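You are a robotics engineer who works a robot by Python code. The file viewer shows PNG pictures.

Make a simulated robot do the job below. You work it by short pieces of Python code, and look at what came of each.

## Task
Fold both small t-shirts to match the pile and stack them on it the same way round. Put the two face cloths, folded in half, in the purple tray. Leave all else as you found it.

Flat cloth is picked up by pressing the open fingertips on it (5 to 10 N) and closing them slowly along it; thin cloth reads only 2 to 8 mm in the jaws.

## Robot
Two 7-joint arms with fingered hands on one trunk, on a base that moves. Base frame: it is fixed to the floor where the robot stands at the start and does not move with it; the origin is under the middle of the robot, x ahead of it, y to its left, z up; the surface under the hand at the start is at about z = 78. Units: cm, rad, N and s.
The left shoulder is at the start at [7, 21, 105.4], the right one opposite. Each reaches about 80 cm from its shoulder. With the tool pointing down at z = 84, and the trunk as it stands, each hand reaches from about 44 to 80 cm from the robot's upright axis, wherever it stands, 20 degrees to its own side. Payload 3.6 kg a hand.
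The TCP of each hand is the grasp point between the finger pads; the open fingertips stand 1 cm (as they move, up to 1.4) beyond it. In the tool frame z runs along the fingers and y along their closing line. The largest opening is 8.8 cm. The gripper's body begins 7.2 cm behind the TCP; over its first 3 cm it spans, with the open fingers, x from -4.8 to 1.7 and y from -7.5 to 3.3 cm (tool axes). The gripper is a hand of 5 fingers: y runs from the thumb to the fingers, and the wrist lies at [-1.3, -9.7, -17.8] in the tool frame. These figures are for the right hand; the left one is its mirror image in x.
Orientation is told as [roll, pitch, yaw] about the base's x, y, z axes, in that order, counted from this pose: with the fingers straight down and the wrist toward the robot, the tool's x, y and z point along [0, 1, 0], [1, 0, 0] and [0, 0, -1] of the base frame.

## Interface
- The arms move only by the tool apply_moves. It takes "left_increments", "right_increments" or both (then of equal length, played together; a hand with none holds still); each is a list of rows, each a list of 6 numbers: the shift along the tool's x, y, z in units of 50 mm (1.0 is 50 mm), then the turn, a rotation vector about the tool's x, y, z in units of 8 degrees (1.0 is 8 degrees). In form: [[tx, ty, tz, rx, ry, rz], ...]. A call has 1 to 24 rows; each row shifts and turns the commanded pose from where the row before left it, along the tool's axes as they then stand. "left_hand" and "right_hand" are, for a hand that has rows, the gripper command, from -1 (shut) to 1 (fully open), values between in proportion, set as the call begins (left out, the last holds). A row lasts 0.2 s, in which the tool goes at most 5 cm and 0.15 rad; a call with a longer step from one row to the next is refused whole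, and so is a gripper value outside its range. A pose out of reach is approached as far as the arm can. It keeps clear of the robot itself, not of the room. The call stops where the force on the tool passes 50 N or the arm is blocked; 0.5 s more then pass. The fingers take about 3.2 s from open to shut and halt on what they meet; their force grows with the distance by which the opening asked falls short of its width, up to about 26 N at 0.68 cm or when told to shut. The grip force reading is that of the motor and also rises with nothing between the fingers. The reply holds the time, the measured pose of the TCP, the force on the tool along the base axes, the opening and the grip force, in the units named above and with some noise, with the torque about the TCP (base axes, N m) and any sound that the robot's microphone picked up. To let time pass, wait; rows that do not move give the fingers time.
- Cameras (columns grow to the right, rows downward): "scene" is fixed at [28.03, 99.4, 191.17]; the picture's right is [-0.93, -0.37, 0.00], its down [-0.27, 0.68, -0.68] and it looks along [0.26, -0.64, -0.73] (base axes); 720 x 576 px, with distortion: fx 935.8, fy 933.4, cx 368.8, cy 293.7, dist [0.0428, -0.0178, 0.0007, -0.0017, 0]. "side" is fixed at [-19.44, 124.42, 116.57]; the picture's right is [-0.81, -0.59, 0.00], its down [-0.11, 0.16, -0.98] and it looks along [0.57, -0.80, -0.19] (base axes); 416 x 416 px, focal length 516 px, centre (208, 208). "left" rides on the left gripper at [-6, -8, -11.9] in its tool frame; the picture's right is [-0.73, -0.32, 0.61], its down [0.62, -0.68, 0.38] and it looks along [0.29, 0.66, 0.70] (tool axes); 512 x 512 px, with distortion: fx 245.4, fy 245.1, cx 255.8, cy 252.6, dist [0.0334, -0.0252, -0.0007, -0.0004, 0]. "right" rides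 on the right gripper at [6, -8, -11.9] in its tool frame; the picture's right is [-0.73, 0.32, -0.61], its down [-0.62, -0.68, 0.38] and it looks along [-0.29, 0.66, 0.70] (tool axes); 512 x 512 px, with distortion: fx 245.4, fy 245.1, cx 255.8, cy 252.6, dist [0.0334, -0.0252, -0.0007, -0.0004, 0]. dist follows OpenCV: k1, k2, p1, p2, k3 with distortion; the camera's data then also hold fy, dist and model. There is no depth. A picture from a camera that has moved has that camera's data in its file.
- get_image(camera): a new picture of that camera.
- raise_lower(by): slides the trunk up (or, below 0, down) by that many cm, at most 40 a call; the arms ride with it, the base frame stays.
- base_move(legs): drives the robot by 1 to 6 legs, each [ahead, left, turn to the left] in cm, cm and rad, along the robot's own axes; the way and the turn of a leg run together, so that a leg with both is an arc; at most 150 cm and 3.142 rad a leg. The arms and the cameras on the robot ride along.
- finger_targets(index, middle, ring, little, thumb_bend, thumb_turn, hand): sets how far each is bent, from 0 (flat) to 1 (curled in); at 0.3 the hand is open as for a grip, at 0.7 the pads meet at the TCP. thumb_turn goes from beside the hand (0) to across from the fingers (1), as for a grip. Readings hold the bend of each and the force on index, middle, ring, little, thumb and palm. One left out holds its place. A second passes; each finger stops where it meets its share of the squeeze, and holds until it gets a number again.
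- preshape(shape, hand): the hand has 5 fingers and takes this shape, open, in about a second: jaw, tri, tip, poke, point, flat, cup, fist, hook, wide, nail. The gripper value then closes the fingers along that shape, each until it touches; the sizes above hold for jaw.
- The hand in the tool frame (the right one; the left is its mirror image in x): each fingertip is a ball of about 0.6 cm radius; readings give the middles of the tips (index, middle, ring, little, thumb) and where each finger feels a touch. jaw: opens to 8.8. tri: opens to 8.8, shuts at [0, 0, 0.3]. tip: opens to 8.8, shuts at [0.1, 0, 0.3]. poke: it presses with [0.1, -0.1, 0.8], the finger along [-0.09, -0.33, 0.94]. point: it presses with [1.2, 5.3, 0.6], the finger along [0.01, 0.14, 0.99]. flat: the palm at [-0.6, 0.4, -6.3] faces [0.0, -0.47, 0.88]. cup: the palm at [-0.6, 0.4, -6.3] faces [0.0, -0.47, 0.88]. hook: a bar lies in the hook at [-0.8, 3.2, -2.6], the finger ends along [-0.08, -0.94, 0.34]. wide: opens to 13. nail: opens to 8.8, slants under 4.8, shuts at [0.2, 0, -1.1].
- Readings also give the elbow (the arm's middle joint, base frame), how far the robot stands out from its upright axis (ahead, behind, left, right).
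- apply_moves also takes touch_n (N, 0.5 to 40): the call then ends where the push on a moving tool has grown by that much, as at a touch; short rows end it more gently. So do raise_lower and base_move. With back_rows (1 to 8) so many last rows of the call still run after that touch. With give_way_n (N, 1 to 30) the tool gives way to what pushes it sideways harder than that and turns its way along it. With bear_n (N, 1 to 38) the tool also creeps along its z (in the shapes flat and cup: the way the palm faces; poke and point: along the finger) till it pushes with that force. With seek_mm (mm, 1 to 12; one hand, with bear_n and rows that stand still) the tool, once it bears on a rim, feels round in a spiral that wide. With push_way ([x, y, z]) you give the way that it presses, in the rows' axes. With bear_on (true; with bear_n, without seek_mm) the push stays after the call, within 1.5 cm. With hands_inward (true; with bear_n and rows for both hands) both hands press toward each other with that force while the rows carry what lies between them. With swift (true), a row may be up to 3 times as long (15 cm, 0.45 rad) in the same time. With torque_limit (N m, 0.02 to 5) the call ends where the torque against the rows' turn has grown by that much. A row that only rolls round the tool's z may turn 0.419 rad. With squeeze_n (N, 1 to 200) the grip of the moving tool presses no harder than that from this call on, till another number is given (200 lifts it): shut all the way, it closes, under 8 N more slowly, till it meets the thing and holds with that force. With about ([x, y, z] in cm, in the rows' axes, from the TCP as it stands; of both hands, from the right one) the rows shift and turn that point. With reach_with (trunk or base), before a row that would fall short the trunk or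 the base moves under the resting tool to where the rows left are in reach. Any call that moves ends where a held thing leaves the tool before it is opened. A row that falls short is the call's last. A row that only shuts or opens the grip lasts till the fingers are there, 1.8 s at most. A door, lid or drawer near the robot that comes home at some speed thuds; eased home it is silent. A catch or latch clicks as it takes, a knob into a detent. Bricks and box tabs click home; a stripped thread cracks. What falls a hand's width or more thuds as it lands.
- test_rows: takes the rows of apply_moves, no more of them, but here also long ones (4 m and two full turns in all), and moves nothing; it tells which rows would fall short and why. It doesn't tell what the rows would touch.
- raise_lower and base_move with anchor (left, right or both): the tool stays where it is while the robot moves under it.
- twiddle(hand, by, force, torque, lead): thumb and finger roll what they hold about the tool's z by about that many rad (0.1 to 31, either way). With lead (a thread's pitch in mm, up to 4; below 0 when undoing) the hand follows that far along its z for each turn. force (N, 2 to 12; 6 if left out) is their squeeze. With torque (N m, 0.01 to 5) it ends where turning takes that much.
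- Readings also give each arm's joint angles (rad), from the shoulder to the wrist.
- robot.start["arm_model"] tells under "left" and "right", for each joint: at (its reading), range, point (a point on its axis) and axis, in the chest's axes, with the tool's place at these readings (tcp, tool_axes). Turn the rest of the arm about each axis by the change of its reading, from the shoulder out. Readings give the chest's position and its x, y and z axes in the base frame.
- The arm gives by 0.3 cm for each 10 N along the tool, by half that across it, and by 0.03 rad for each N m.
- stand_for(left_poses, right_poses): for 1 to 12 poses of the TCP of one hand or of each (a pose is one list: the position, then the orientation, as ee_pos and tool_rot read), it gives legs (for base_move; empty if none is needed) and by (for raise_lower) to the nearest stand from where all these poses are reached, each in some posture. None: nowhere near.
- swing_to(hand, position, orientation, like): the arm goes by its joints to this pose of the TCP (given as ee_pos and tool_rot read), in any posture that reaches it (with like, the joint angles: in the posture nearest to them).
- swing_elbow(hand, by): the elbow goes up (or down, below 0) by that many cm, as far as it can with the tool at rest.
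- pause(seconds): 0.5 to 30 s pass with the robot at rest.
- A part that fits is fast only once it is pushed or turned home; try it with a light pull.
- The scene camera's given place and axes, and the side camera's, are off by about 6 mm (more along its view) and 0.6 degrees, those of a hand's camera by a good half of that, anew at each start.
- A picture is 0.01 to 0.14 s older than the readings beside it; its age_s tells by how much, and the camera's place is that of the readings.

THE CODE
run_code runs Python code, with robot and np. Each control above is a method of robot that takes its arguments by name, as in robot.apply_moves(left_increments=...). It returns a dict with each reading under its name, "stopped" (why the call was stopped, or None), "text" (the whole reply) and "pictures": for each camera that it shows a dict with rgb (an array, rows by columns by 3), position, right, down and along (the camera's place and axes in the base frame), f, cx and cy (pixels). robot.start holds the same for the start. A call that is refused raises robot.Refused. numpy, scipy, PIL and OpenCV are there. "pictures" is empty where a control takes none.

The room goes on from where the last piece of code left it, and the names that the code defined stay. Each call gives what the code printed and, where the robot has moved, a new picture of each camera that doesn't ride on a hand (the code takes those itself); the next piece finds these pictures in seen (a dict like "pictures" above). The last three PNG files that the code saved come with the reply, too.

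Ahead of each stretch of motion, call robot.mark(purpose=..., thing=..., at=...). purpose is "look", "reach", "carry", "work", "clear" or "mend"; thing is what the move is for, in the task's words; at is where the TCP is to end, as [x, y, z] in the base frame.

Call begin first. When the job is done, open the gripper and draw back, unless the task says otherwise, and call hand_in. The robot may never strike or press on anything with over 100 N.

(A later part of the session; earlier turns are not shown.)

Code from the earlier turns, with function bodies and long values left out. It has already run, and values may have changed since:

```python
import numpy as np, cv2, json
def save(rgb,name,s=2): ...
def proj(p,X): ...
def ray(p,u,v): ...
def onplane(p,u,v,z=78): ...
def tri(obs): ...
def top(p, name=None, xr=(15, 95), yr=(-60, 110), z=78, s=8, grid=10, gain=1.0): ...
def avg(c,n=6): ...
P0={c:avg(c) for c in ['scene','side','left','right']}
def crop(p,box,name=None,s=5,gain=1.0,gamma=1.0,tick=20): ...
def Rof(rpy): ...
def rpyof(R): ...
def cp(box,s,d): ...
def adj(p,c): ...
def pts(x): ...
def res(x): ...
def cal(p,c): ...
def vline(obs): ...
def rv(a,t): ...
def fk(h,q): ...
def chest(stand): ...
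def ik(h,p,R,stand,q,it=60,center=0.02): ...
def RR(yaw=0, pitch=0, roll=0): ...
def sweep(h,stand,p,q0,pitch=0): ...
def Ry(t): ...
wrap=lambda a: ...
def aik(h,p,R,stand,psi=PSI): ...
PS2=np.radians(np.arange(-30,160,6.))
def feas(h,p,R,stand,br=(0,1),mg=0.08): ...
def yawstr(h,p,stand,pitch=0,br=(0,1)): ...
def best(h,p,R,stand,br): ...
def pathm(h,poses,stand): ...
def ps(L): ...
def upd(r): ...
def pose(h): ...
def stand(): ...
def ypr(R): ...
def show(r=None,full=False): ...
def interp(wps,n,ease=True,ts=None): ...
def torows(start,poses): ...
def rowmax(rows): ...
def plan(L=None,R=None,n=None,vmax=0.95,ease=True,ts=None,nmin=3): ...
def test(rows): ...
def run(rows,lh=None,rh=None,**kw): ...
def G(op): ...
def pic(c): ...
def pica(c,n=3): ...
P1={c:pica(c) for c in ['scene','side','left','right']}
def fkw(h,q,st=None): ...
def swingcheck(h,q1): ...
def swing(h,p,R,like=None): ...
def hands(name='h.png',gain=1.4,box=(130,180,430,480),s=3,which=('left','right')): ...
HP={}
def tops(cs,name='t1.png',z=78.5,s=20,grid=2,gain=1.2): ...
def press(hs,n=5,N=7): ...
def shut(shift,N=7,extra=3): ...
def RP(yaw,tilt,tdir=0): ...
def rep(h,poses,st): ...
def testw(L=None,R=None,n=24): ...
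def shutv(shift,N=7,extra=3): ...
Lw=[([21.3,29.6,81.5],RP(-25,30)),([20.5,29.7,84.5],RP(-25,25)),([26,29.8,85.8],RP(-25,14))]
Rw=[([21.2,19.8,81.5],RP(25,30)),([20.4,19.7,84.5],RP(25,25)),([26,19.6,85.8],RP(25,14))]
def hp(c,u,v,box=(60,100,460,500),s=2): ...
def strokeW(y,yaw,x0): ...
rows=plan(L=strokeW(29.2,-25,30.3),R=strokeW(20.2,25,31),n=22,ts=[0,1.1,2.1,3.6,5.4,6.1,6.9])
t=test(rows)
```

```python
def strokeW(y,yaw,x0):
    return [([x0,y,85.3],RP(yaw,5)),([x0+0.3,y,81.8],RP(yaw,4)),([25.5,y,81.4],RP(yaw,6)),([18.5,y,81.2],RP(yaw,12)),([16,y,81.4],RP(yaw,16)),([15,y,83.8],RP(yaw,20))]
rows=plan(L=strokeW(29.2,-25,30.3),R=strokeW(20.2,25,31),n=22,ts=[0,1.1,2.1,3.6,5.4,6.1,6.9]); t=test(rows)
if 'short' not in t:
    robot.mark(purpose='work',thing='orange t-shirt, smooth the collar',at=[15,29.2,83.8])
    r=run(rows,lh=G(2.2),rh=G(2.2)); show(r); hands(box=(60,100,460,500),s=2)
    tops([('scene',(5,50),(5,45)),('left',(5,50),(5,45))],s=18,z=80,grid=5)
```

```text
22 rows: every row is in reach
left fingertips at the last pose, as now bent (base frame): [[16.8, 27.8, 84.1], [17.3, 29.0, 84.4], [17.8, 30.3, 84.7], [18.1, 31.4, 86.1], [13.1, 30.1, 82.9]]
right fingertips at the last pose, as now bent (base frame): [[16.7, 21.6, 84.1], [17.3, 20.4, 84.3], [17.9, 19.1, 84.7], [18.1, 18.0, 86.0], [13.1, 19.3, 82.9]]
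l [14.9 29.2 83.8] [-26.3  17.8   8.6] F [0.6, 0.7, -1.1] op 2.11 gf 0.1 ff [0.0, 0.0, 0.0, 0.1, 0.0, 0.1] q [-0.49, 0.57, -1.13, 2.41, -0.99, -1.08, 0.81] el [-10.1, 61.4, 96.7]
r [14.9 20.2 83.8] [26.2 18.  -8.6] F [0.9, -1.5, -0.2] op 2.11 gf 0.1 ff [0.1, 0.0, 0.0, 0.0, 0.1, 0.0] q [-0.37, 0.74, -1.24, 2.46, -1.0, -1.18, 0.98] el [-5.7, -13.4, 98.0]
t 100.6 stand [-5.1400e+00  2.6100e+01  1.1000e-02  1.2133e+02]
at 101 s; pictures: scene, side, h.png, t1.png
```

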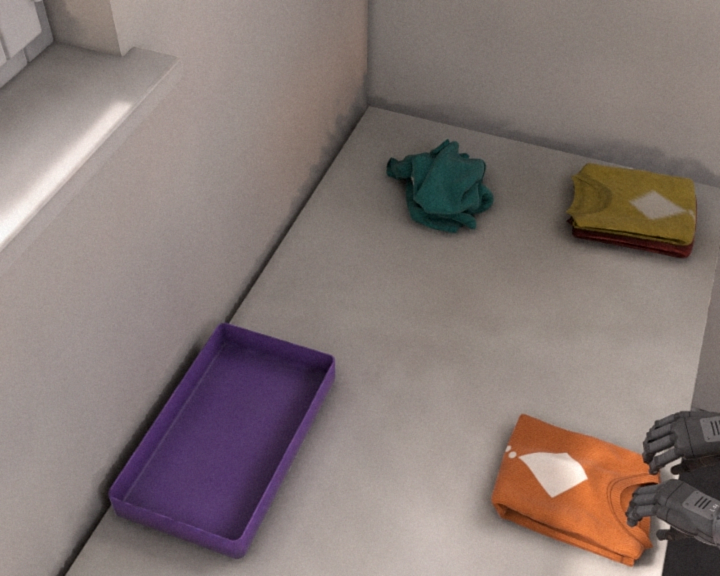

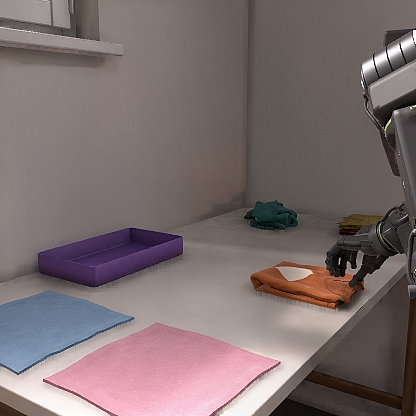

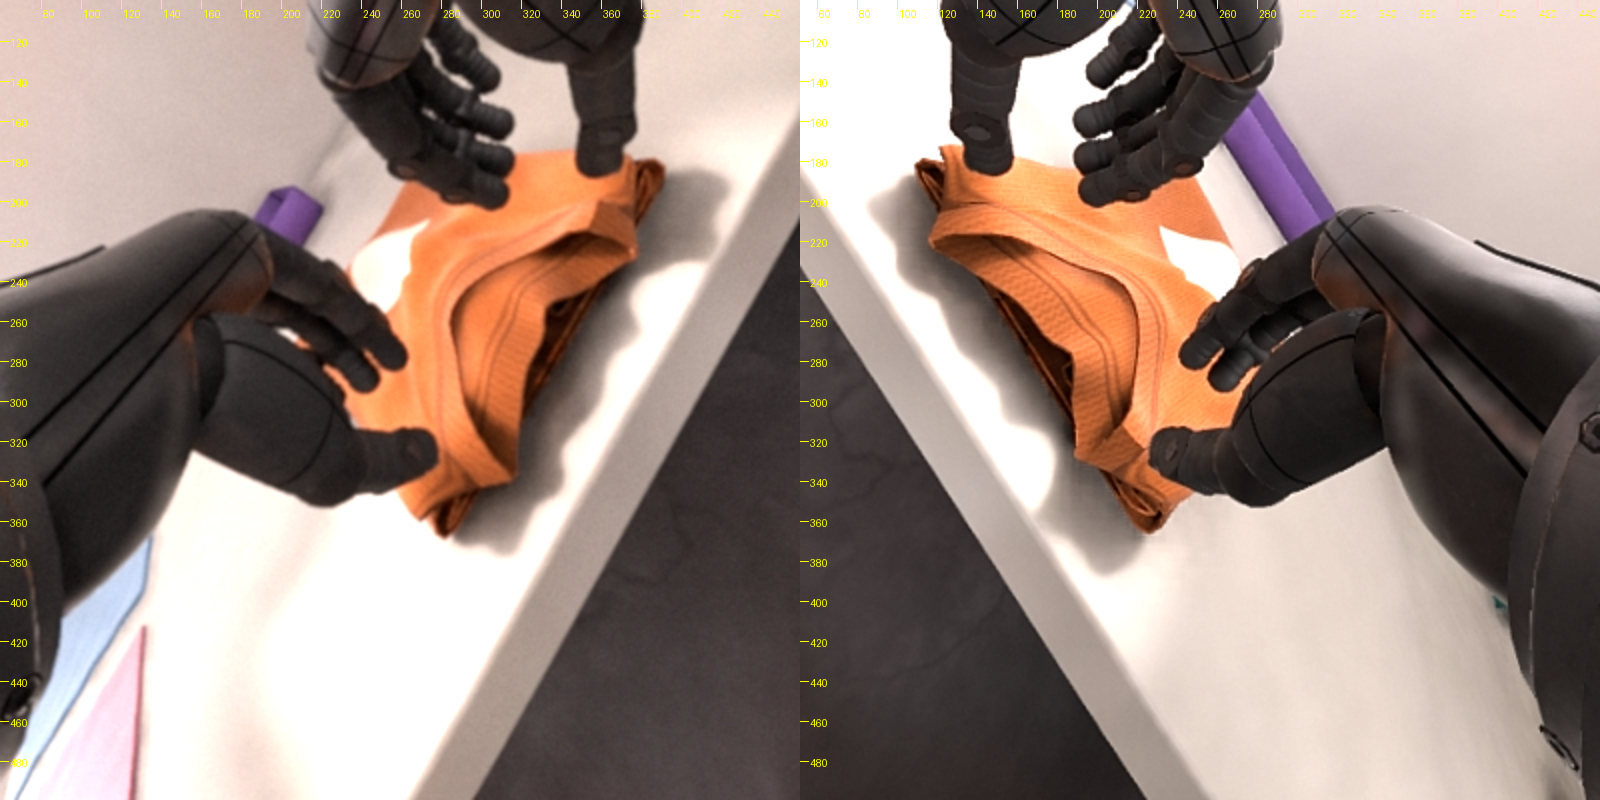

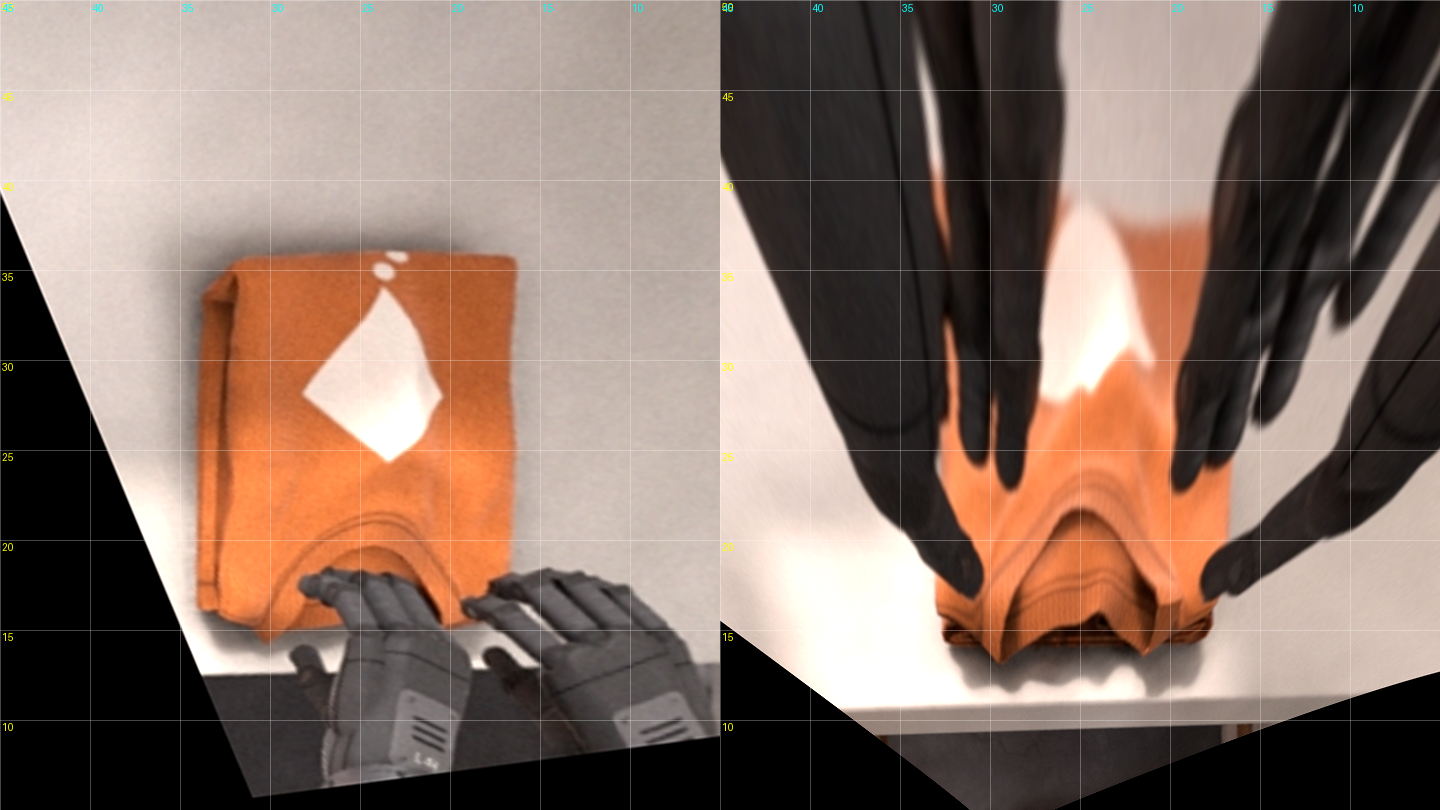

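```python
p=P1['scene']
crop(p,(660,360,720,480),'a.png',s=8,gain=1.8,tick=10)
top(p,'t1.png',xr=(-30,30),yr=(-80,-30),z=0,s=12,grid=5,gain=2)
top(P0['scene'] if False else pica('scene'),'t0.png',xr=(10,50),yr=(-55,-15),z=81.4,s=20,grid=5,gain=1.8)
```

```text
at 101 s; pictures: a.png, t1.png, t0.png
```

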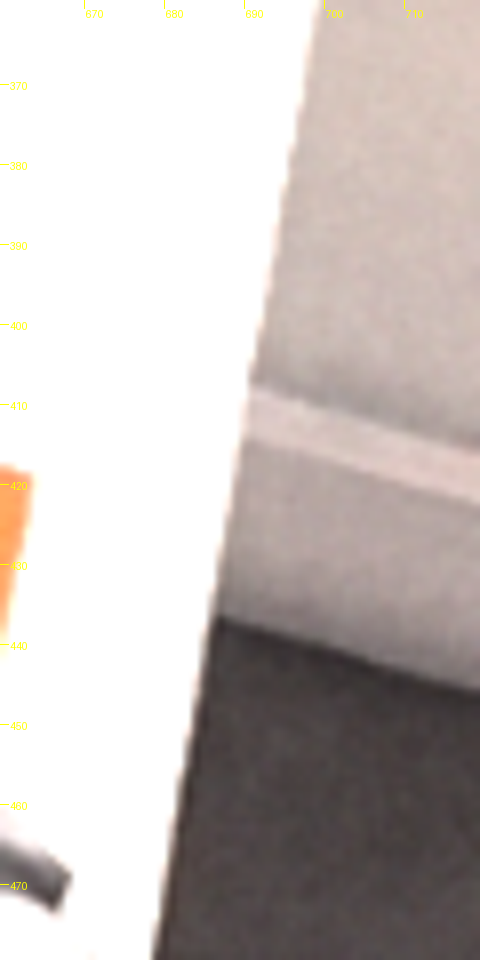

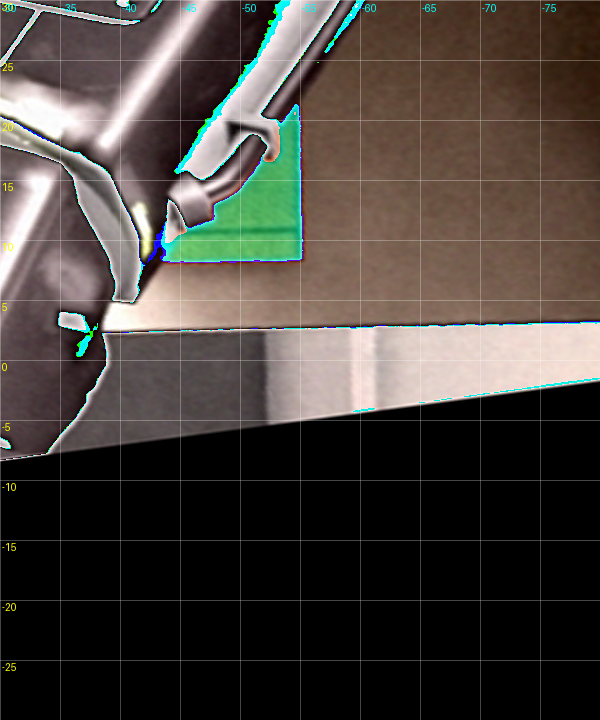

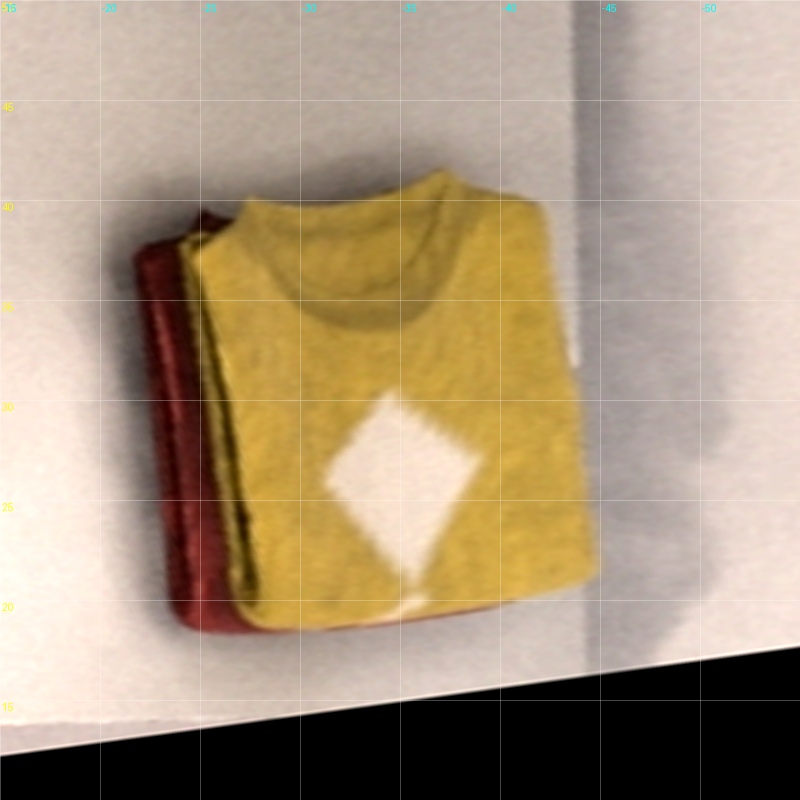

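```python
def uv(c,ang,u,v,z):
    a=np.radians(ang); return np.array([c[0]+u*np.cos(a)-v*np.sin(a),c[1]+u*np.sin(a)+v*np.cos(a),z])
def laypath(c,ang,z0,side,yaw):
    return [(uv(c,ang,u,side*5.3,z0+h),RP(ang+yaw,t,ang)) for u,h,t in ((-9,18,15),(-5,13,12),(1,7.5,6),(4.5,1.5,0))]
PC=(29.5,-34.7);PA=8
st=stand()
print('turn R',rep('right',[([25.5,25,80],RR(135)),([32,25,80],RR(66)),([39,24,80],RR(-3))],st))
print('turn L',rep('left',[([25.5,25,80],RR(10)),([32,25,80],RR(-60)),([39,24,80],RR(-128))],st))
for c in ((39,24),(43,22),(43,26)):
    print('pick',c,rep('left',laypath(c,43,78.2,1,-35),st),rep('right',laypath(c,43,78.2,-1,10),st))
for s2 in [(-3,9,-0.6,121.4),(-6,8,-0.6,121.4),(-3,12,-0.75,121.4),(-6,6,-0.75,121.4),(-8,6,-0.6,121.4)]:
    print('place',s2,rep('left',laypath(PC,PA,81.4,1,-35),s2),rep('right',laypath(PC,PA,81.4,-1,10),s2))
```

```text
turn R ['0.58 e[28, -7, 111]', '0.53 e[18, -11, 101]', '0.21 e[32, 2, 118]']
turn L ['0.08 e[-9, 40, 93]', '0.55 e[21, 62, 103]', '0.49 e[31, 51, 113]']
pick (39, 24) ['-0.01 e[25, 33, 135]', '0.06 e[28, 35, 132]', '0.11 e[32, 45, 125]', '0.20 e[32, 52, 118]'] ['0.16 e[8, -13, 97]', '0.35 e[12, -15, 100]', '0.66 e[22, -13, 107]', '0.83 e[27, -8, 109]']
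pick (43, 22) ['0.02 e[26, 34, 135]', '0.08 e[28, 36, 131]', '0.16 e[32, 44, 125]', '0.25 e[31, 52, 116]'] ['0.31 e[10, -17, 102]', '0.50 e[15, -17, 105]', '0.81 e[24, -13, 111]', '0.86 e[27, -7, 109]']
pick (43, 26) ['0.05 e[25, 35, 137]', '0.13 e[29, 39, 132]', '0.14 e[32, 50, 123]', '0.27 e[31, 55, 116]'] ['0.30 e[13, -16, 102]', '0.50 e[18, -15, 105]', '0.84 e[26, -11, 111]', '0.82 e[28, -4, 109]']
place (-3, 9, -0.6, 121.4) ['-0.15 e[24, -6, 128]', '-0.05 e[27, -5, 126]', '0.13 e[32, -3, 121]', '0.23 e[35, 0, 115]'] ['0.58 e[-20, -40, 113]', '0.71 e[-16, -41, 113]', '0.86 e[-7, -42, 115]', '0.82 e[-1, -40, 112]']
place (-6, 8, -0.6, 121.4) ['-0.07 e[23, -6, 130]', '0.00 e[27, -5, 126]', '0.16 e[30, -3, 123]', '0.30 e[33, 0, 117]'] ['0.61 e[-21, -42, 113]', '0.75 e[-16, -43, 115]', '0.86 e[-7, -43, 115]', '0.82 e[-1, -40, 112]']
place (-3, 12, -0.75, 121.4) ['-0.10 e[24, -6, 129]', '0.01 e[27, -6, 127]', '0.16 e[32, -4, 123]', '0.30 e[35, -2, 118]'] ['0.73 e[-19, -38, 120]', '0.82 e[-14, -38, 117]', '0.79 e[-6, -37, 115]', '0.74 e[1, -34, 113]']
place (-6, 6, -0.75, 121.4) ['0.02 e[22, -10, 134]', '0.08 e[25, -10, 132]', '0.21 e[32, -7, 126]', '0.28 e[36, -3, 119]'] ['0.65 e[-21, -44, 115]', '0.81 e[-16, -44, 115]', '0.85 e[-7, -43, 115]', '0.78 e[-1, -39, 112]']
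place (-8, 6, -0.6, 121.4) ['-0.03 e[21, -7, 132]', '0.08 e[25, -6, 128]', '0.22 e[30, -3, 124]', '0.33 e[32, -1, 118]'] ['0.58 e[-21, -44, 113]', '0.74 e[-16, -45, 113]', '0.88 e[-7, -44, 115]', '0.83 e[-1, -41, 112]']
at 101 s; pictures: none, as the robot has not moved
```

```python
def evalp(h,poses,st):
    m=9;ey=99
    for p,R in poses:
        r=aik(h,p,R,st,PS2)
        if r is None: return -9,-99
        Q,M,E,W=r; m=min(m,M[0].max()); ok=M[0]>0
        if ok.any(): ey=min(ey,E[ok][:,1].min())
    return m,ey
def search(Lp,Rp,xs,ys,hs,zs,wall=-45,top=8):
    out=[]
    for x in xs:
      for y in ys:
        for hd in hs:
          for z in zs:
            st=(x,y,hd,z)
            mr,ey=evalp('right',Rp,st) if Rp else (9,0)
            if mr<0.1 or ey<wall: continue
            ml,_=evalp('left',Lp,st) if Lp else (9,0)
            out.append((round(min(ml,mr),2),round(ml,2),round(mr,2),round(ey,1),st))
    out.sort(reverse=True)
    for o in out[:top]: print([float(v) for v in o[:4]],o[4])
    return out
for yl in (-35,-50):
    print(yl); search(laypath(PC,PA,81.4,1,yl),laypath(PC,PA,81.4,-1,10),(-15,-10,-5,0),(0,4,8,12),(-0.3,-0.5,-0.7,-0.9,-1.1),(121.4,128))
for yl in (-35,-50):
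  for ang in (8,25,43):
    for c in ((39,24),(43,28)):
        print('pick',yl,ang,c,evalp('left',laypath(c,ang,78.2,1,yl),stand())[0],evalp('right',laypath(c,ang,78.2,-1,10),stand())[0])
```

```text
-35
[0.08, 0.08, 0.43, -42.3] (0, 4, -1.1, 121.4)
[0.06, 0.06, 0.51, -41.1] (-5, 8, -0.9, 121.4)
[0.06, 0.06, 0.34, -38.2] (0, 8, -1.1, 121.4)
[0.04, 0.04, 0.28, -42.3] (0, 4, -1.1, 128)
[0.03, 0.03, 0.68, -43.2] (-10, 8, -0.7, 121.4)
[0.02, 0.02, 0.7, -44.5] (-15, 8, -0.5, 121.4)
[-0.03, -0.03, 0.71, -41.1] (0, 8, -0.9, 121.4)
[-0.03, -0.03, 0.66, -43.2] (-5, 8, -0.7, 121.4)
-50
[0.15, 0.15, 0.68, -43.2] (-10, 8, -0.7, 121.4)
[0.14, 0.14, 0.51, -41.1] (-5, 8, -0.9, 121.4)
[0.14, 0.14, 0.34, -38.2] (0, 8, -1.1, 121.4)
[0.13, 0.13, 0.7, -44.5] (-15, 8, -0.5, 121.4)
[0.09, 0.09, 0.43, -42.3] (0, 4, -1.1, 121.4)
[0.06, 0.06, 0.71, -41.1] (0, 8, -0.9, 121.4)
[0.06, 0.06, 0.28, -42.3] (0, 4, -1.1, 128)
[0.06, 0.06, 0.24, -40.5] (-15, 12, -0.5, 121.4)
pick -35 8 (39, 24) -0.02650135168168477 -0.12946585021939505
pick -35 8 (43, 28) 0.005938555042833027 0.04407569506480202
pick -35 25 (39, 24) 0.08040868034193666 -0.04772041184482978
pick -35 25 (43, 28) 0.09676927838485883 0.10567484130896743
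pick -35 43 (39, 24) -0.005517970481580592 0.15846755223025077
pick -35 43 (43, 28) 0.09390259613114599 0.2998699936603728
pick -50 8 (39, 24) -0.03148526993545975 -0.12946585021939505
pick -50 8 (43, 28) 0.02221571922419585 0.04407569506480202
pick -50 25 (39, 24) 0.06393972100729695 -0.04772041184482978
pick -50 25 (43, 28) 0.06473892949987281 0.10567484130896743
pick -50 43 (39, 24) 0.06139672730379525 0.15846755223025077
pick -50 43 (43, 28) 0.14506906345296988 0.2998699936603728
at 101 s; pictures: none, as the robot has not moved
```

```python
def laypath(c,ang,z0,side,yaw,T=40):
    return [(uv(c,ang,u,side*5.3,z0+h),RP(ang+yaw,t*T,ang)) for u,h,t in ((-9,18,1),(-5,13,.8),(1,7.5,.4),(4.5,1.5,0))]
for yl,T in ((-35,30),(-35,45),(-45,35)):
    print(yl,T); search(laypath(PC,PA,81.4,1,yl,T),laypath(PC,PA,81.4,-1,10,T),(-20,-15,-10,-5,0),(4,8,12),(-0.3,-0.5,-0.7,-0.9),(115,121.4),top=5)
    for ang in (25,43):
      for c in ((39,24),(43,28)):
        print('pick',ang,c,rep('left',laypath(c,ang,78.2,1,yl,T),stand()),round(evalp('right',laypath(c,ang,78.2,-1,10,T),stand())[0],2))
```

```text
-35 30
[-0.01, -0.01, 0.27, -43.2] (-15, 8, -0.7, 115)
[-0.01, -0.01, 0.27, -44.5] (-20, 8, -0.5, 115)
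[-0.09, -0.09, 0.7, -43.2] (-10, 8, -0.7, 115)
[-0.09, -0.09, 0.68, -44.5] (-15, 8, -0.5, 115)
[-0.1, -0.1, 0.52, -37.1] (-5, 12, -0.9, 115)
pick 25 (39, 24) ['0.16 e[-9, 39, 94]', '0.23 e[-6, 40, 92]', '0.19 e[-1, 40, 92]', '0.38 e[30, 58, 114]'] -0.06
pick 25 (43, 28) ['0.12 e[-8, 37, 94]', '0.24 e[-3, 41, 92]', '0.20 e[31, 57, 121]', '0.47 e[27, 61, 112]'] 0.07
pick 43 (39, 24) ['0.01 e[-6, 34, 95]', '0.07 e[-6, 35, 94]', '0.11 e[-2, 37, 92]', '0.20 e[32, 52, 118]'] 0.15
pick 43 (43, 28) ['0.02 e[-3, 35, 93]', '0.11 e[-3, 36, 93]', '0.13 e[1, 38, 92]', '0.28 e[30, 57, 116]'] 0.27
-35 45
[-0.12, -0.12, 0.27, -44.5] (-20, 8, -0.5, 115)
[-0.13, -0.13, 0.68, -43.1] (-10, 8, -0.7, 121.4)
[-0.14, -0.14, 0.7, -44.4] (-15, 8, -0.5, 121.4)
[-0.15, -0.15, 0.27, -43.2] (-15, 8, -0.7, 115)
[-0.16, -0.16, 0.51, -41.1] (-5, 8, -0.9, 121.4)
pick 25 (39, 24) ['0.25 e[-10, 42, 93]', '0.31 e[-8, 42, 92]', '0.26 e[-1, 43, 91]', '0.38 e[30, 58, 114]'] 0.01
pick 25 (43, 28) ['0.19 e[-10, 41, 93]', '0.29 e[-6, 43, 92]', '0.27 e[2, 44, 91]', '0.47 e[27, 61, 112]'] 0.12
pick 43 (39, 24) ['0.09 e[-7, 35, 94]', '0.12 e[-6, 36, 94]', '0.14 e[-3, 37, 92]', '0.20 e[32, 52, 118]'] 0.22
pick 43 (43, 28) ['0.14 e[-4, 37, 93]', '0.16 e[-4, 38, 92]', '0.17 e[0, 39, 92]', '0.28 e[30, 57, 116]'] 0.32
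-45 35
[0.01, 0.01, 0.27, -44.5] (-20, 8, -0.5, 115)
[0.0, 0.0, 0.27, -43.2] (-15, 8, -0.7, 115)
[-0.07, -0.07, 0.7, -43.2] (-10, 8, -0.7, 115)
[-0.07, -0.07, 0.67, -44.5] (-15, 8, -0.5, 115)
[-0.08, -0.08, 0.52, -37.1] (-5, 12, -0.9, 115)
pick 25 (39, 24) ['0.13 e[-10, 40, 94]', '0.22 e[-7, 41, 92]', '0.20 e[-1, 40, 92]', '0.48 e[28, 60, 112]'] -0.05
pick 25 (43, 28) ['0.09 e[-9, 38, 94]', '0.22 e[-4, 41, 92]', '0.27 e[29, 60, 119]', '0.59 e[27, 62, 112]'] 0.08
pick 43 (39, 24) ['0.07 e[-7, 35, 94]', '0.10 e[-6, 36, 94]', '0.13 e[-2, 37, 92]', '0.27 e[31, 55, 116]'] 0.17
pick 43 (43, 28) ['0.11 e[-4, 36, 93]', '0.13 e[-3, 37, 93]', '0.16 e[1, 39, 92]', '0.36 e[28, 60, 114]'] 0.28
at 101 s; pictures: none, as the robot has not moved
```

```python
for yl,T in ((-35,0),(-35,-15),(-50,0),(-50,-15),(-70,0),(-90,0),(-140,0),(-170,0),(-170,20)):
    print(yl,T); search(laypath(PC,PA,81.4,1,yl,T),laypath(PC,PA,81.4,-1,10,max(T,0)),(-15,-10,-5,0),(4,8,12),(-0.3,-0.5,-0.7,-0.9),(121.4,127),top=2)
    print('   pick',[(ang,c,round(evalp('left',laypath(c,ang,78.2,1,yl,T),stand())[0],2)) for ang in (25,48) for c in ((39,24),(45,28))])
```

```text
-35 0
[0.21, 0.21, 0.21, -44.6] (-10, 4, -0.9, 121.4)
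[0.2, 0.2, 0.67, -43.2] (-10, 8, -0.7, 121.4)
   pick [(25, (39, 24), np.float64(0.12)), (25, (45, 28), np.float64(0.2)), (48, (39, 24), np.float64(0.15)), (48, (45, 28), np.float64(0.2))]
-35 -15
[0.34, 0.34, 0.67, -43.2] (-10, 8, -0.7, 121.4)
[0.29, 0.29, 0.62, -43.2] (-5, 8, -0.7, 121.4)
   pick [(25, (39, 24), np.float64(0.18)), (25, (45, 28), np.float64(0.29)), (48, (39, 24), np.float64(0.16)), (48, (45, 28), np.float64(0.26))]
-50 0
[0.3, 0.3, 0.67, -43.2] (-10, 8, -0.7, 121.4)
[0.27, 0.27, 0.51, -41.1] (-5, 8, -0.9, 121.4)
   pick [(25, (39, 24), np.float64(0.09)), (25, (45, 28), np.float64(0.19)), (48, (39, 24), np.float64(0.18)), (48, (45, 28), np.float64(0.27))]
-50 -15
[0.45, 0.45, 0.67, -43.2] (-10, 8, -0.7, 121.4)
[0.39, 0.39, 0.62, -43.2] (-5, 8, -0.7, 121.4)
   pick [(25, (39, 24), np.float64(0.16)), (25, (45, 28), np.float64(0.3)), (48, (39, 24), np.float64(0.25)), (48, (45, 28), np.float64(0.33))]
-70 0
[0.44, 0.44, 0.67, -43.2] (-10, 8, -0.7, 121.4)
[0.38, 0.38, 0.63, -44.4] (-15, 8, -0.5, 121.4)
   pick [(25, (39, 24), np.float64(0.1)), (25, (45, 28), np.float64(0.23)), (48, (39, 24), np.float64(0.21)), (48, (45, 28), np.float64(0.28))]
-90 0
[0.58, 0.58, 0.67, -43.2] (-10, 8, -0.7, 121.4)
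[0.49, 0.49, 0.69, -43.2] (-5, 8, -0.7, 127)
   pick [(25, (39, 24), np.float64(0.16)), (25, (45, 28), np.float64(0.32)), (48, (39, 24), np.float64(0.2)), (48, (45, 28), np.float64(0.3))]
-140 0
[0.65, 0.71, 0.65, -41.1] (0, 8, -0.9, 127)
[0.65, 0.67, 0.65, -41.1] (0, 8, -0.9, 121.4)
   pick [(25, (39, 24), np.float64(0.47)), (25, (45, 28), np.float64(0.36)), (48, (39, 24), np.float64(0.4)), (48, (45, 28), np.float64(0.55))]
-170 0
[0.54, 0.54, 0.65, -41.1] (0, 8, -0.9, 121.4)
[0.52, 0.52, 0.65, -41.1] (0, 8, -0.9, 127)
   pick [(25, (39, 24), np.float64(0.27)), (25, (45, 28), np.float64(-0.03)), (48, (39, 24), np.float64(0.54)), (48, (45, 28), np.float64(0.39))]
-170 20
[0.47, 0.47, 0.7, -41.1] (0, 8, -0.9, 121.4)
[0.47, 0.47, 0.65, -41.1] (0, 8, -0.9, 127)
   pick [(25, (39, 24), np.float64(0.27)), (25, (45, 28), np.float64(-0.03)), (48, (39, 24), np.float64(0.54)), (48, (45, 28), np.float64(0.39))]
at 101 s; pictures: none, as the robot has not moved
```

```python
Lw=[([22,42,86.5],RP(-25,10)),([36,48,88],RR(-10))]
Rw=[([20,21,86],RR(75,8)),([25.5,25,83.2],RR(135))]
rows=plan(L=Lw,R=Rw,n=16,ts=[0,1,2.1]); t=test(rows)
turn=[([25.5,25,80],RR(135)),([31,25.5,80],RR(91)),([37.5,26.5,80],RR(47)),([44,27.5,80],RR(3))]
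t2=testw(R=Rw+turn,L=Lw+[Lw[-1]]*4)
if 'short' not in t+t2:
    robot.mark(purpose='reach',thing='orange t-shirt',at=[25.5,25,80])
    r=run(rows,lh=G(5.4),rh=1); show(r)
    r=run(plan(R=[([25.5,25,80.6],RR(135))],n=4))
    r=press(['right'],n=6,N=4); show(r); hands(box=(60,100,460,500),s=2)
```

```text
18 rows: left hand would fall short: row 4, 5, 6, 7, 8, 9, 10, 11, 12, 13, 14 (row 4: joint 4 at its end (1 is at the shoulder); short by 0.9 cm and 0.017 rad; another posture of the arm reaches the last pose; with reach_with the robot looks for a place from which the rows are in reach)
right hand would fall short: row 4, 5, 6, 7, 8, 9, 10, 11 (row 4: joint 4 at its end (1 is at the shoulder); short by 0.8 cm and 0.105 rad; another posture of the arm reaches the last pose; with reach_with the robot looks for a place from which the rows are in reach)
left fingertips at the last pose, as now bent (base frame): [[37.5, 47.2, 87.7], [37.9, 48.6, 87.6], [38.1, 50.0, 88.0], [38.5, 51.2, 89.1], [34.4, 48.3, 87.7]]
right fingertips at the last pose, as now bent (base frame): [[24.0, 25.9, 82.9], [25.0, 26.9, 82.9], [25.9, 27.9, 83.1], [26.7, 28.9, 84.2], [26.8, 23.8, 82.9]]
left hand would fall short: row 2, 3, 4, 5, 6, 7, 8, 9, 10, 11, 12, 13 (row 2: joint 4 at its end (1 is at the shoulder); short by 4.0 cm and 0.035 rad; another posture of the arm reaches the last pose; with reach_with the robot looks for a place from which the rows are in reach)
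right hand would fall short: row 1, 2, 3, 4, 5, 6 (row 1: joint 4 at its end (1 is at the shoulder); short by 0.7 cm and 0.087 rad; another posture of the arm reaches the last pose; with reach_with the robot looks for a place from which the rows are in reach)
at 101 s; pictures: scene, side
```

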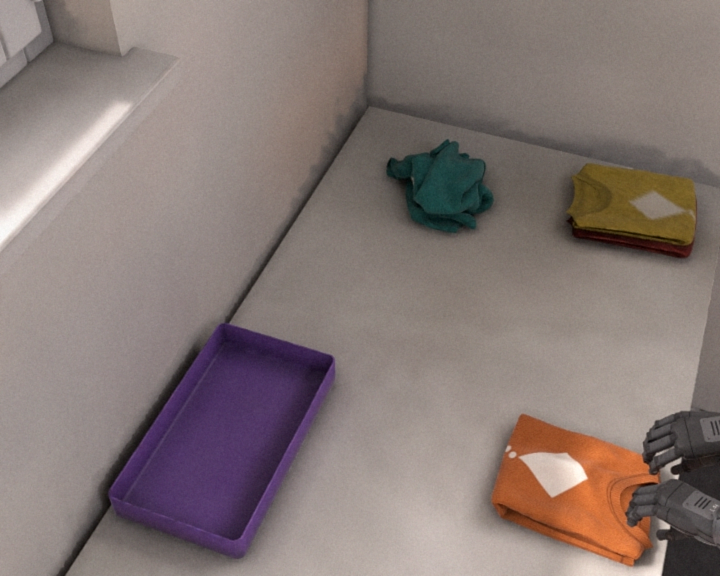

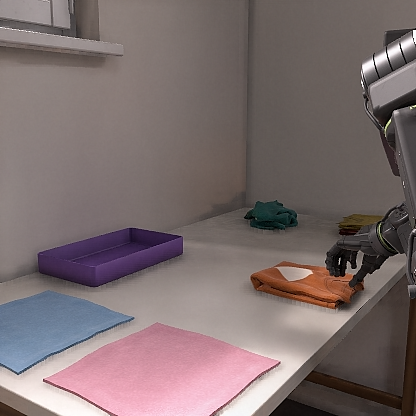

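```python
Lw=[([26,32,84],RP(-28,18)),([37,41,85.5],RP(-22,8)),([43,50,87],RR(-10))]
Rw=[([21,21.5,84],RR(45,25)),([25,24,83.6],RR(90,15)),([25.5,25,83.2],RR(135))]
rows=plan(L=Lw,R=Rw,n=17,ts=[0,1,2,3]); t=test(rows)
t2=testw(R=Rw+turn,L=Lw+[Lw[-1]]*4,n=21)
```

```text
22 rows: every row is in reach
left fingertips at the last pose, as now bent (base frame): [[44.5, 49.2, 86.7], [44.8, 50.6, 86.6], [45.1, 52.0, 87.0], [45.5, 53.2, 88.1], [41.3, 50.3, 86.7]]
right fingertips at the last pose, as now bent (base frame): [[24.0, 25.9, 82.9], [25.0, 26.9, 82.9], [25.9, 27.9, 83.1], [26.7, 28.9, 84.2], [26.8, 23.8, 82.9]]
every row is in reach
at 101 s; pictures: scene, side
```

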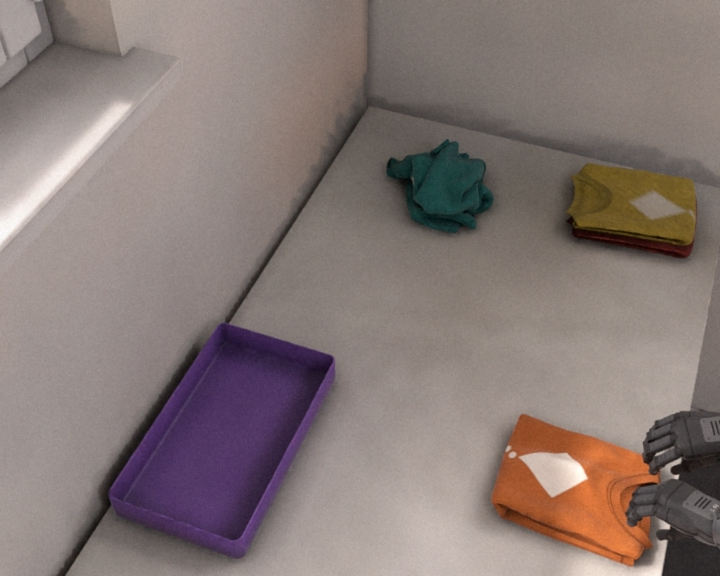

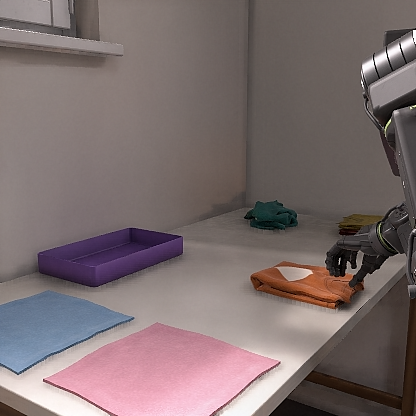

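```python
Rw=[([21.5,21.5,84.8],RR(47,23)),([25,24,84.4],RR(90,13)),([25.5,25,83.2],RR(135))]
rows=plan(L=Lw,R=Rw,n=17,ts=[0,1,2,3]); t=test(rows)
if 'short' not in t:
    robot.mark(purpose='reach',thing='orange t-shirt',at=[25.5,25,80])
    r=run(rows,lh=G(5.4),rh=1); show(r)
    r=run(plan(R=[([25.5,25,80.4],RR(135))],n=4))
    r=press(['right'],n=6,N=4); show(r); hands(box=(60,100,460,500),s=2)
```

```text
22 rows: every row is in reach
left fingertips at the last pose, as now bent (base frame): [[44.5, 49.2, 86.7], [44.8, 50.6, 86.6], [45.1, 52.0, 87.0], [45.5, 53.2, 88.1], [41.3, 50.3, 86.7]]
right fingertips at the last pose, as now bent (base frame): [[24.0, 25.9, 82.9], [25.0, 26.9, 82.9], [25.9, 27.9, 83.1], [26.7, 28.9, 84.2], [26.8, 23.8, 82.9]]
l [43.1 50.  87. ] [-10.    0.3  -0.3] F [-0.1, 0.0, 0.0] op 5.44 gf 0.0 ff [0.0, 0.0, 0.0, 0.0, 0.0, 0.0] q [0.28, 0.87, -0.53, 2.04, 0.57, -1.16, 0.56] el [9.6, 69.8, 102.0]
r [25.5 25.  83.2] [ 1.35e+02 -2.00e-01 -1.00e-01] F [0.0, 1.1, -0.6] op 8.13 gf 0.1 ff [0.1, 0.1, 0.1, 0.0, 0.0, 0.0] q [1.44, 0.46, -2.11, 1.9, 1.94, -0.7, -1.25] el [30.4, -5.9, 116.3]
t 106.1 stand [-4.8200e+00  2.6210e+01  1.1000e-02  1.2135e+02]
l [43.1 50.  87. ] [-10.    0.3  -0.3] F [-0.2, -0.1, -0.1] op 5.44 gf 0.0 ff [0.1, 0.0, 0.1, 0.1, 0.0, 0.0] q [0.28, 0.87, -0.53, 2.04, 0.57, -1.16, 0.56] el [9.6, 69.8, 102.0]
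r [25.5 25.  80.1] [1.35e+02 1.00e-01 5.00e-01] F [1.1, -0.5, 1.8] op 7.62 gf 0.1 ff [0.0, 0.1, 0.1, 0.1, 0.0, 0.0] q [1.36, 0.44, -2.11, 1.82, 1.93, -0.7, -1.31] el [30.1, -5.3, 113.9]
t 109.8 stand [-4.8200e+00  2.6200e+01  1.1000e-02  1.2135e+02]
at 112 s; pictures: scene, side, h.png
```

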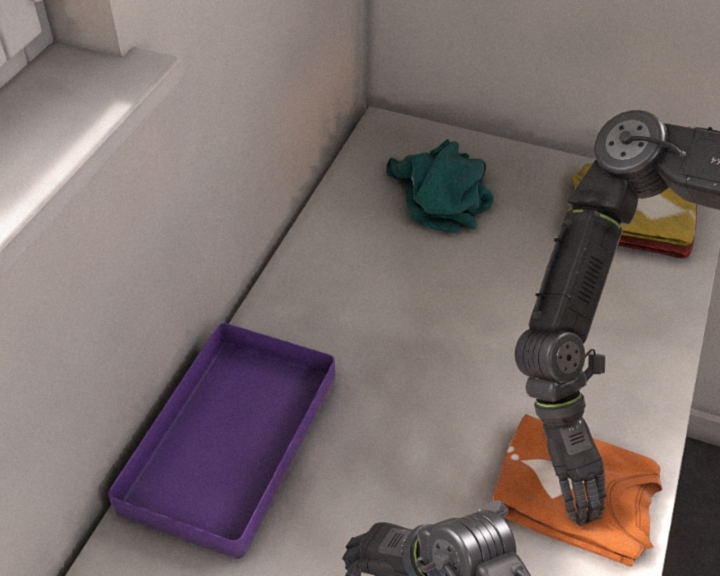

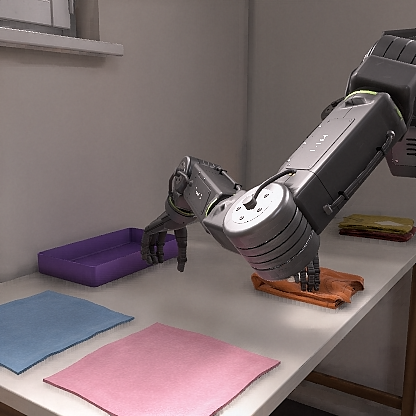

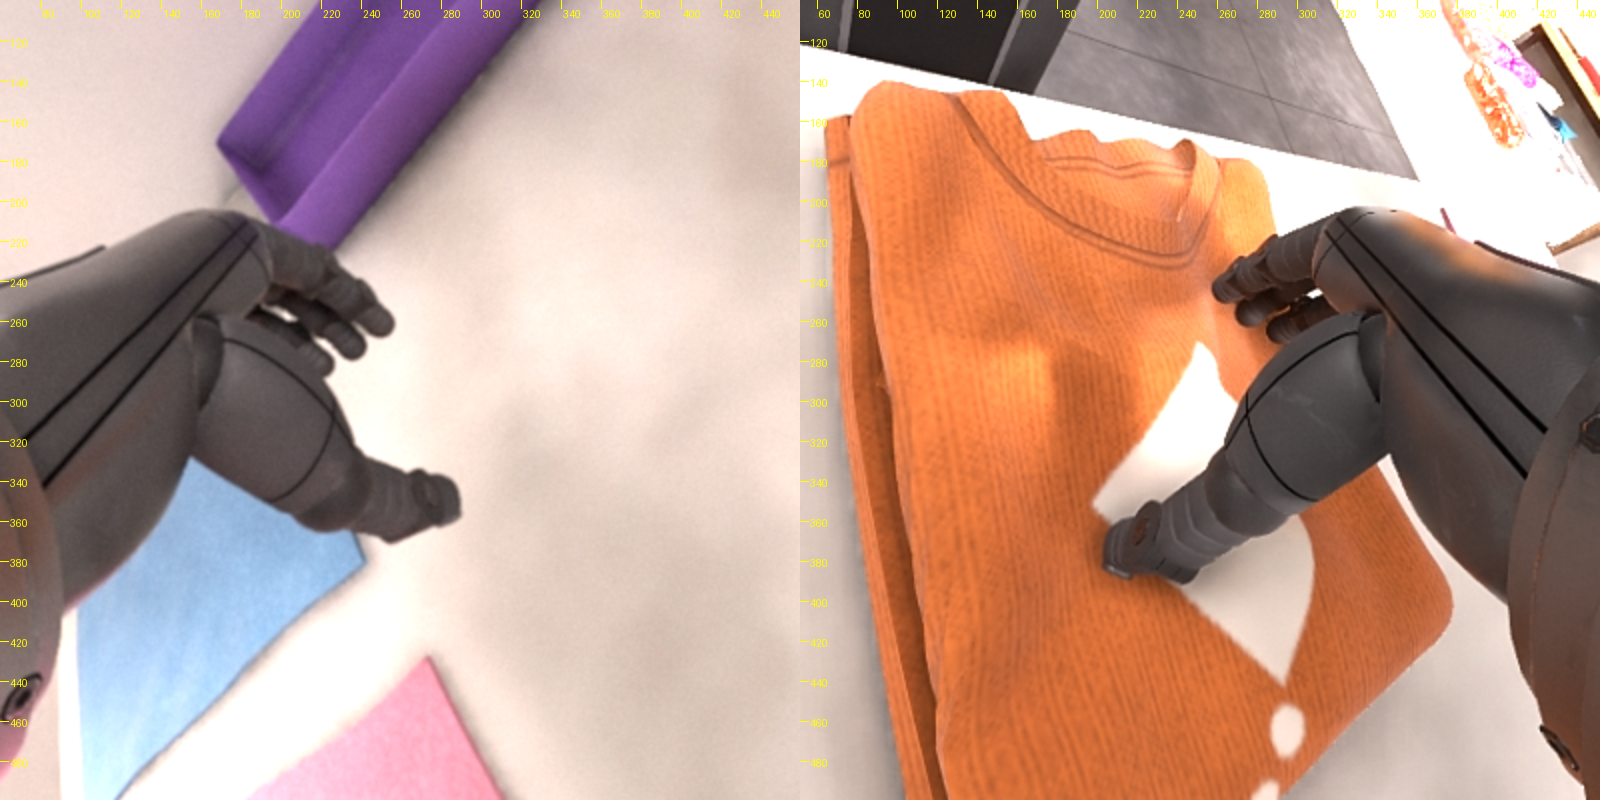

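```python
robot.mark(purpose='work',thing='orange t-shirt, turn it the same way round as the pile',at=[44,27.5,80])
z=pose('right')[0][2]
r=press(['right'],n=3,N=4); z=pose('right')[0][2]
rows=plan(R=[([32,25.7,z],RR(91))],n=9)
r=run(rows,bear_n=4); show(r); hands(box=(60,100,460,500),s=2,which=('right',))
top(pica('scene'),'t0.png',xr=(8,60),yr=(5,45),z=80,s=16,grid=5)
```

```text
l [43. 50. 87.] [-10.    0.3  -0.3] F [0.2, 0.1, -0.1] op 5.44 gf 0.0 ff [0.0, 0.0, 0.0, 0.0, 0.0, 0.0] q [0.28, 0.87, -0.53, 2.04, 0.57, -1.16, 0.56] el [9.7, 69.8, 102.0]
r [31.9 25.7 79.9] [91.3  0.3 -0. ] F [-2.1, 1.2, 2.4] op 7.58 gf 0.1 ff [0.1, 0.0, 0.0, 0.1, 0.1, 0.0] q [1.44, 0.48, -2.23, 1.85, 1.3, -0.28, -0.13] el [30.0, -6.8, 116.01]
t 116.0 stand [-4.8800e+00  2.6220e+01  1.1000e-02  1.2135e+02]
at 119 s; pictures: scene, side, h.png, t0.png
```

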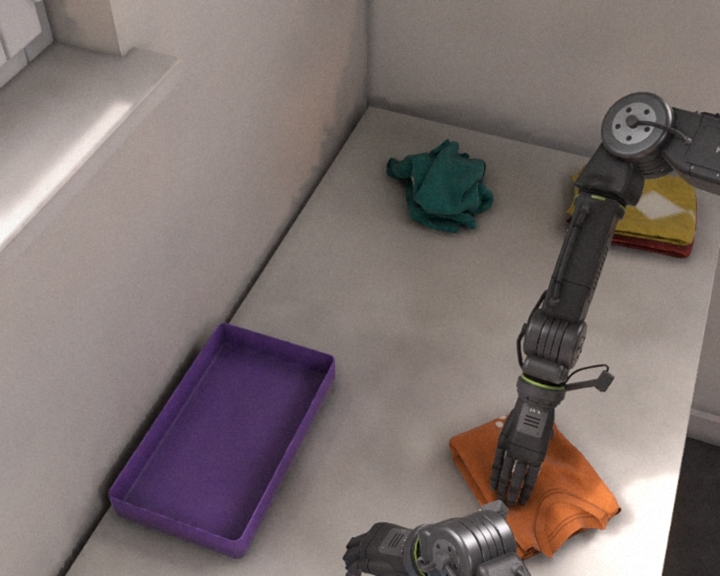

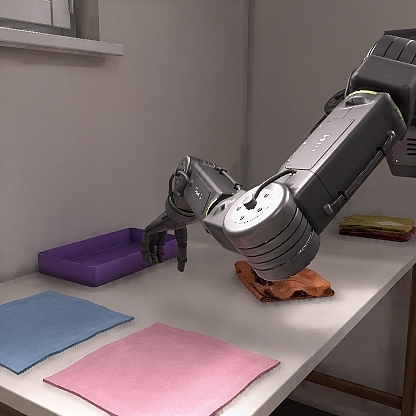

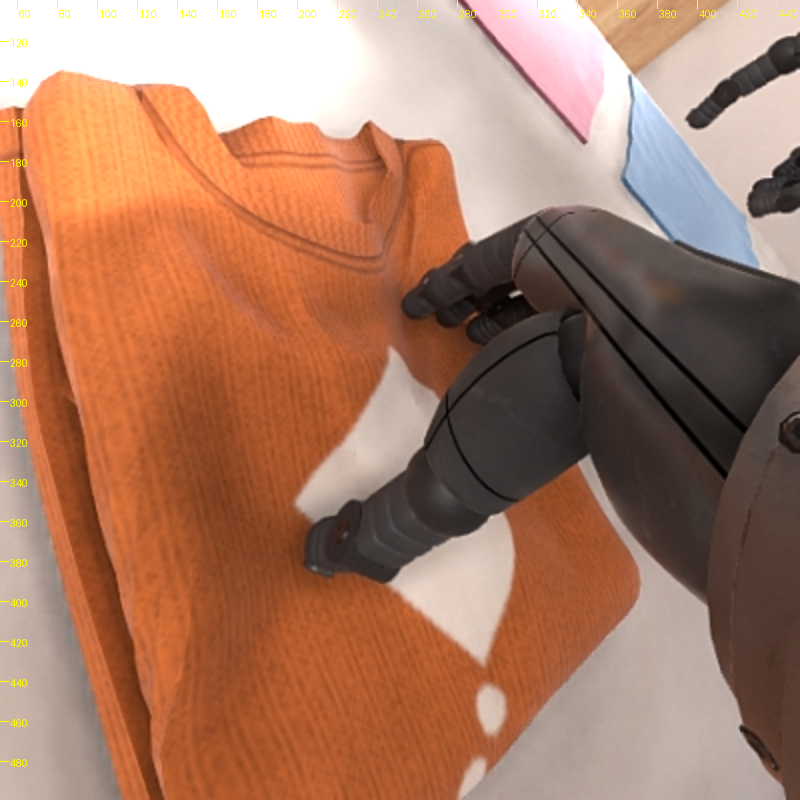

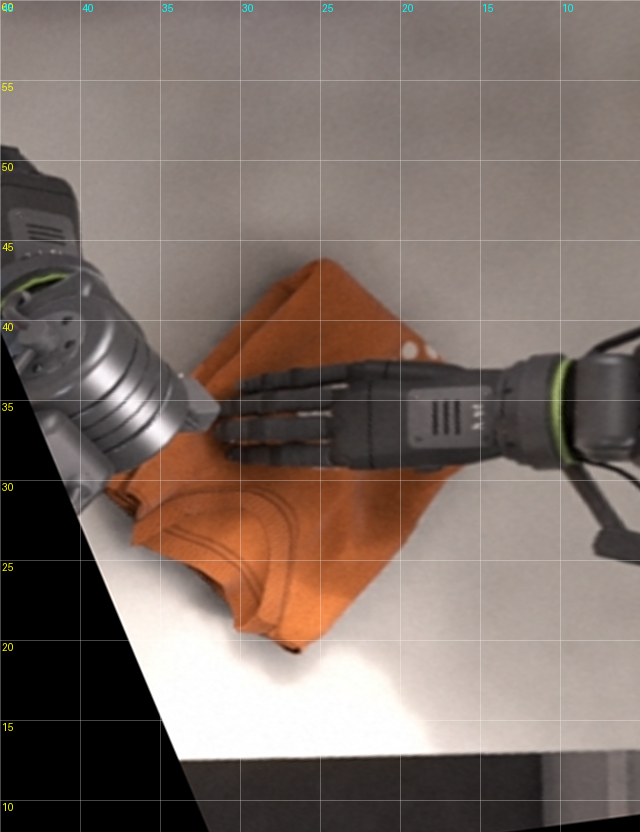

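```python
z=pose('right')[0][2]
rows=plan(R=[([44,27.5,z],RR(0))],n=15)
r=run(rows,bear_n=4); show(r)
robot.mark(purpose='reach',thing='orange t-shirt, shoulders',at=[52,28.5,84])
rows=plan(R=[([44.3,27.5,83],RR(2)),([51.5,28,84.5],RR(55))],n=11,ts=[0,1,3])
r=run(rows,rh=1); show(r); hands(box=(60,100,460,500),s=2)
tops([('scene',(25,62),(8,48)),('right',(25,62),(8,48))],s=20,z=80.2,grid=5)
```

```text
l [43. 50. 87.] [-10.    0.4  -0.3] F [-0.1, -0.1, 0.0] op 5.44 gf 0.1 ff [0.0, 0.0, 0.0, 0.0, 0.0, 0.0] q [0.28, 0.87, -0.53, 2.04, 0.57, -1.16, 0.56] el [9.7, 69.8, 102.0]
r [44.  27.4 79.8] [0.1 0.3 0.2] F [-1.5, 0.0, 3.9] op 7.51 gf 0.1 ff [0.0, 0.0, 0.0, 0.0, 0.0, 0.0] q [0.83, 0.32, -1.44, 1.65, 0.22, -1.36, 1.4] el [24.5, -1.4, 101.3]
t 124.3 stand [-4.9100e+00  2.6240e+01  1.1000e-02  1.2135e+02]
l [43. 50. 87.] [-10.    0.3  -0.3] F [-0.1, -0.2, 0.0] op 5.44 gf 0.1 ff [0.1, 0.0, 0.1, 0.0, 0.1, 0.0] q [0.28, 0.87, -0.53, 2.05, 0.57, -1.16, 0.57] el [9.6, 69.9, 102.1]
r [51.6 28.  84.3] [55.  -0.2  0. ] F [0.1, 0.5, -0.2] op 8.5 gf 0.2 ff [0.0, 0.0, 0.1, 0.0, 0.0, 0.0] q [1.12, 0.37, -1.5, 1.33, 1.15, -0.74, 0.04] el [28.9, -3.0, 108.7]
t 127.8 stand [-4.7800e+00  2.6220e+01  1.1000e-02  1.2141e+02]
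at 128 s; pictures: scene, side, h.png, t1.png
```

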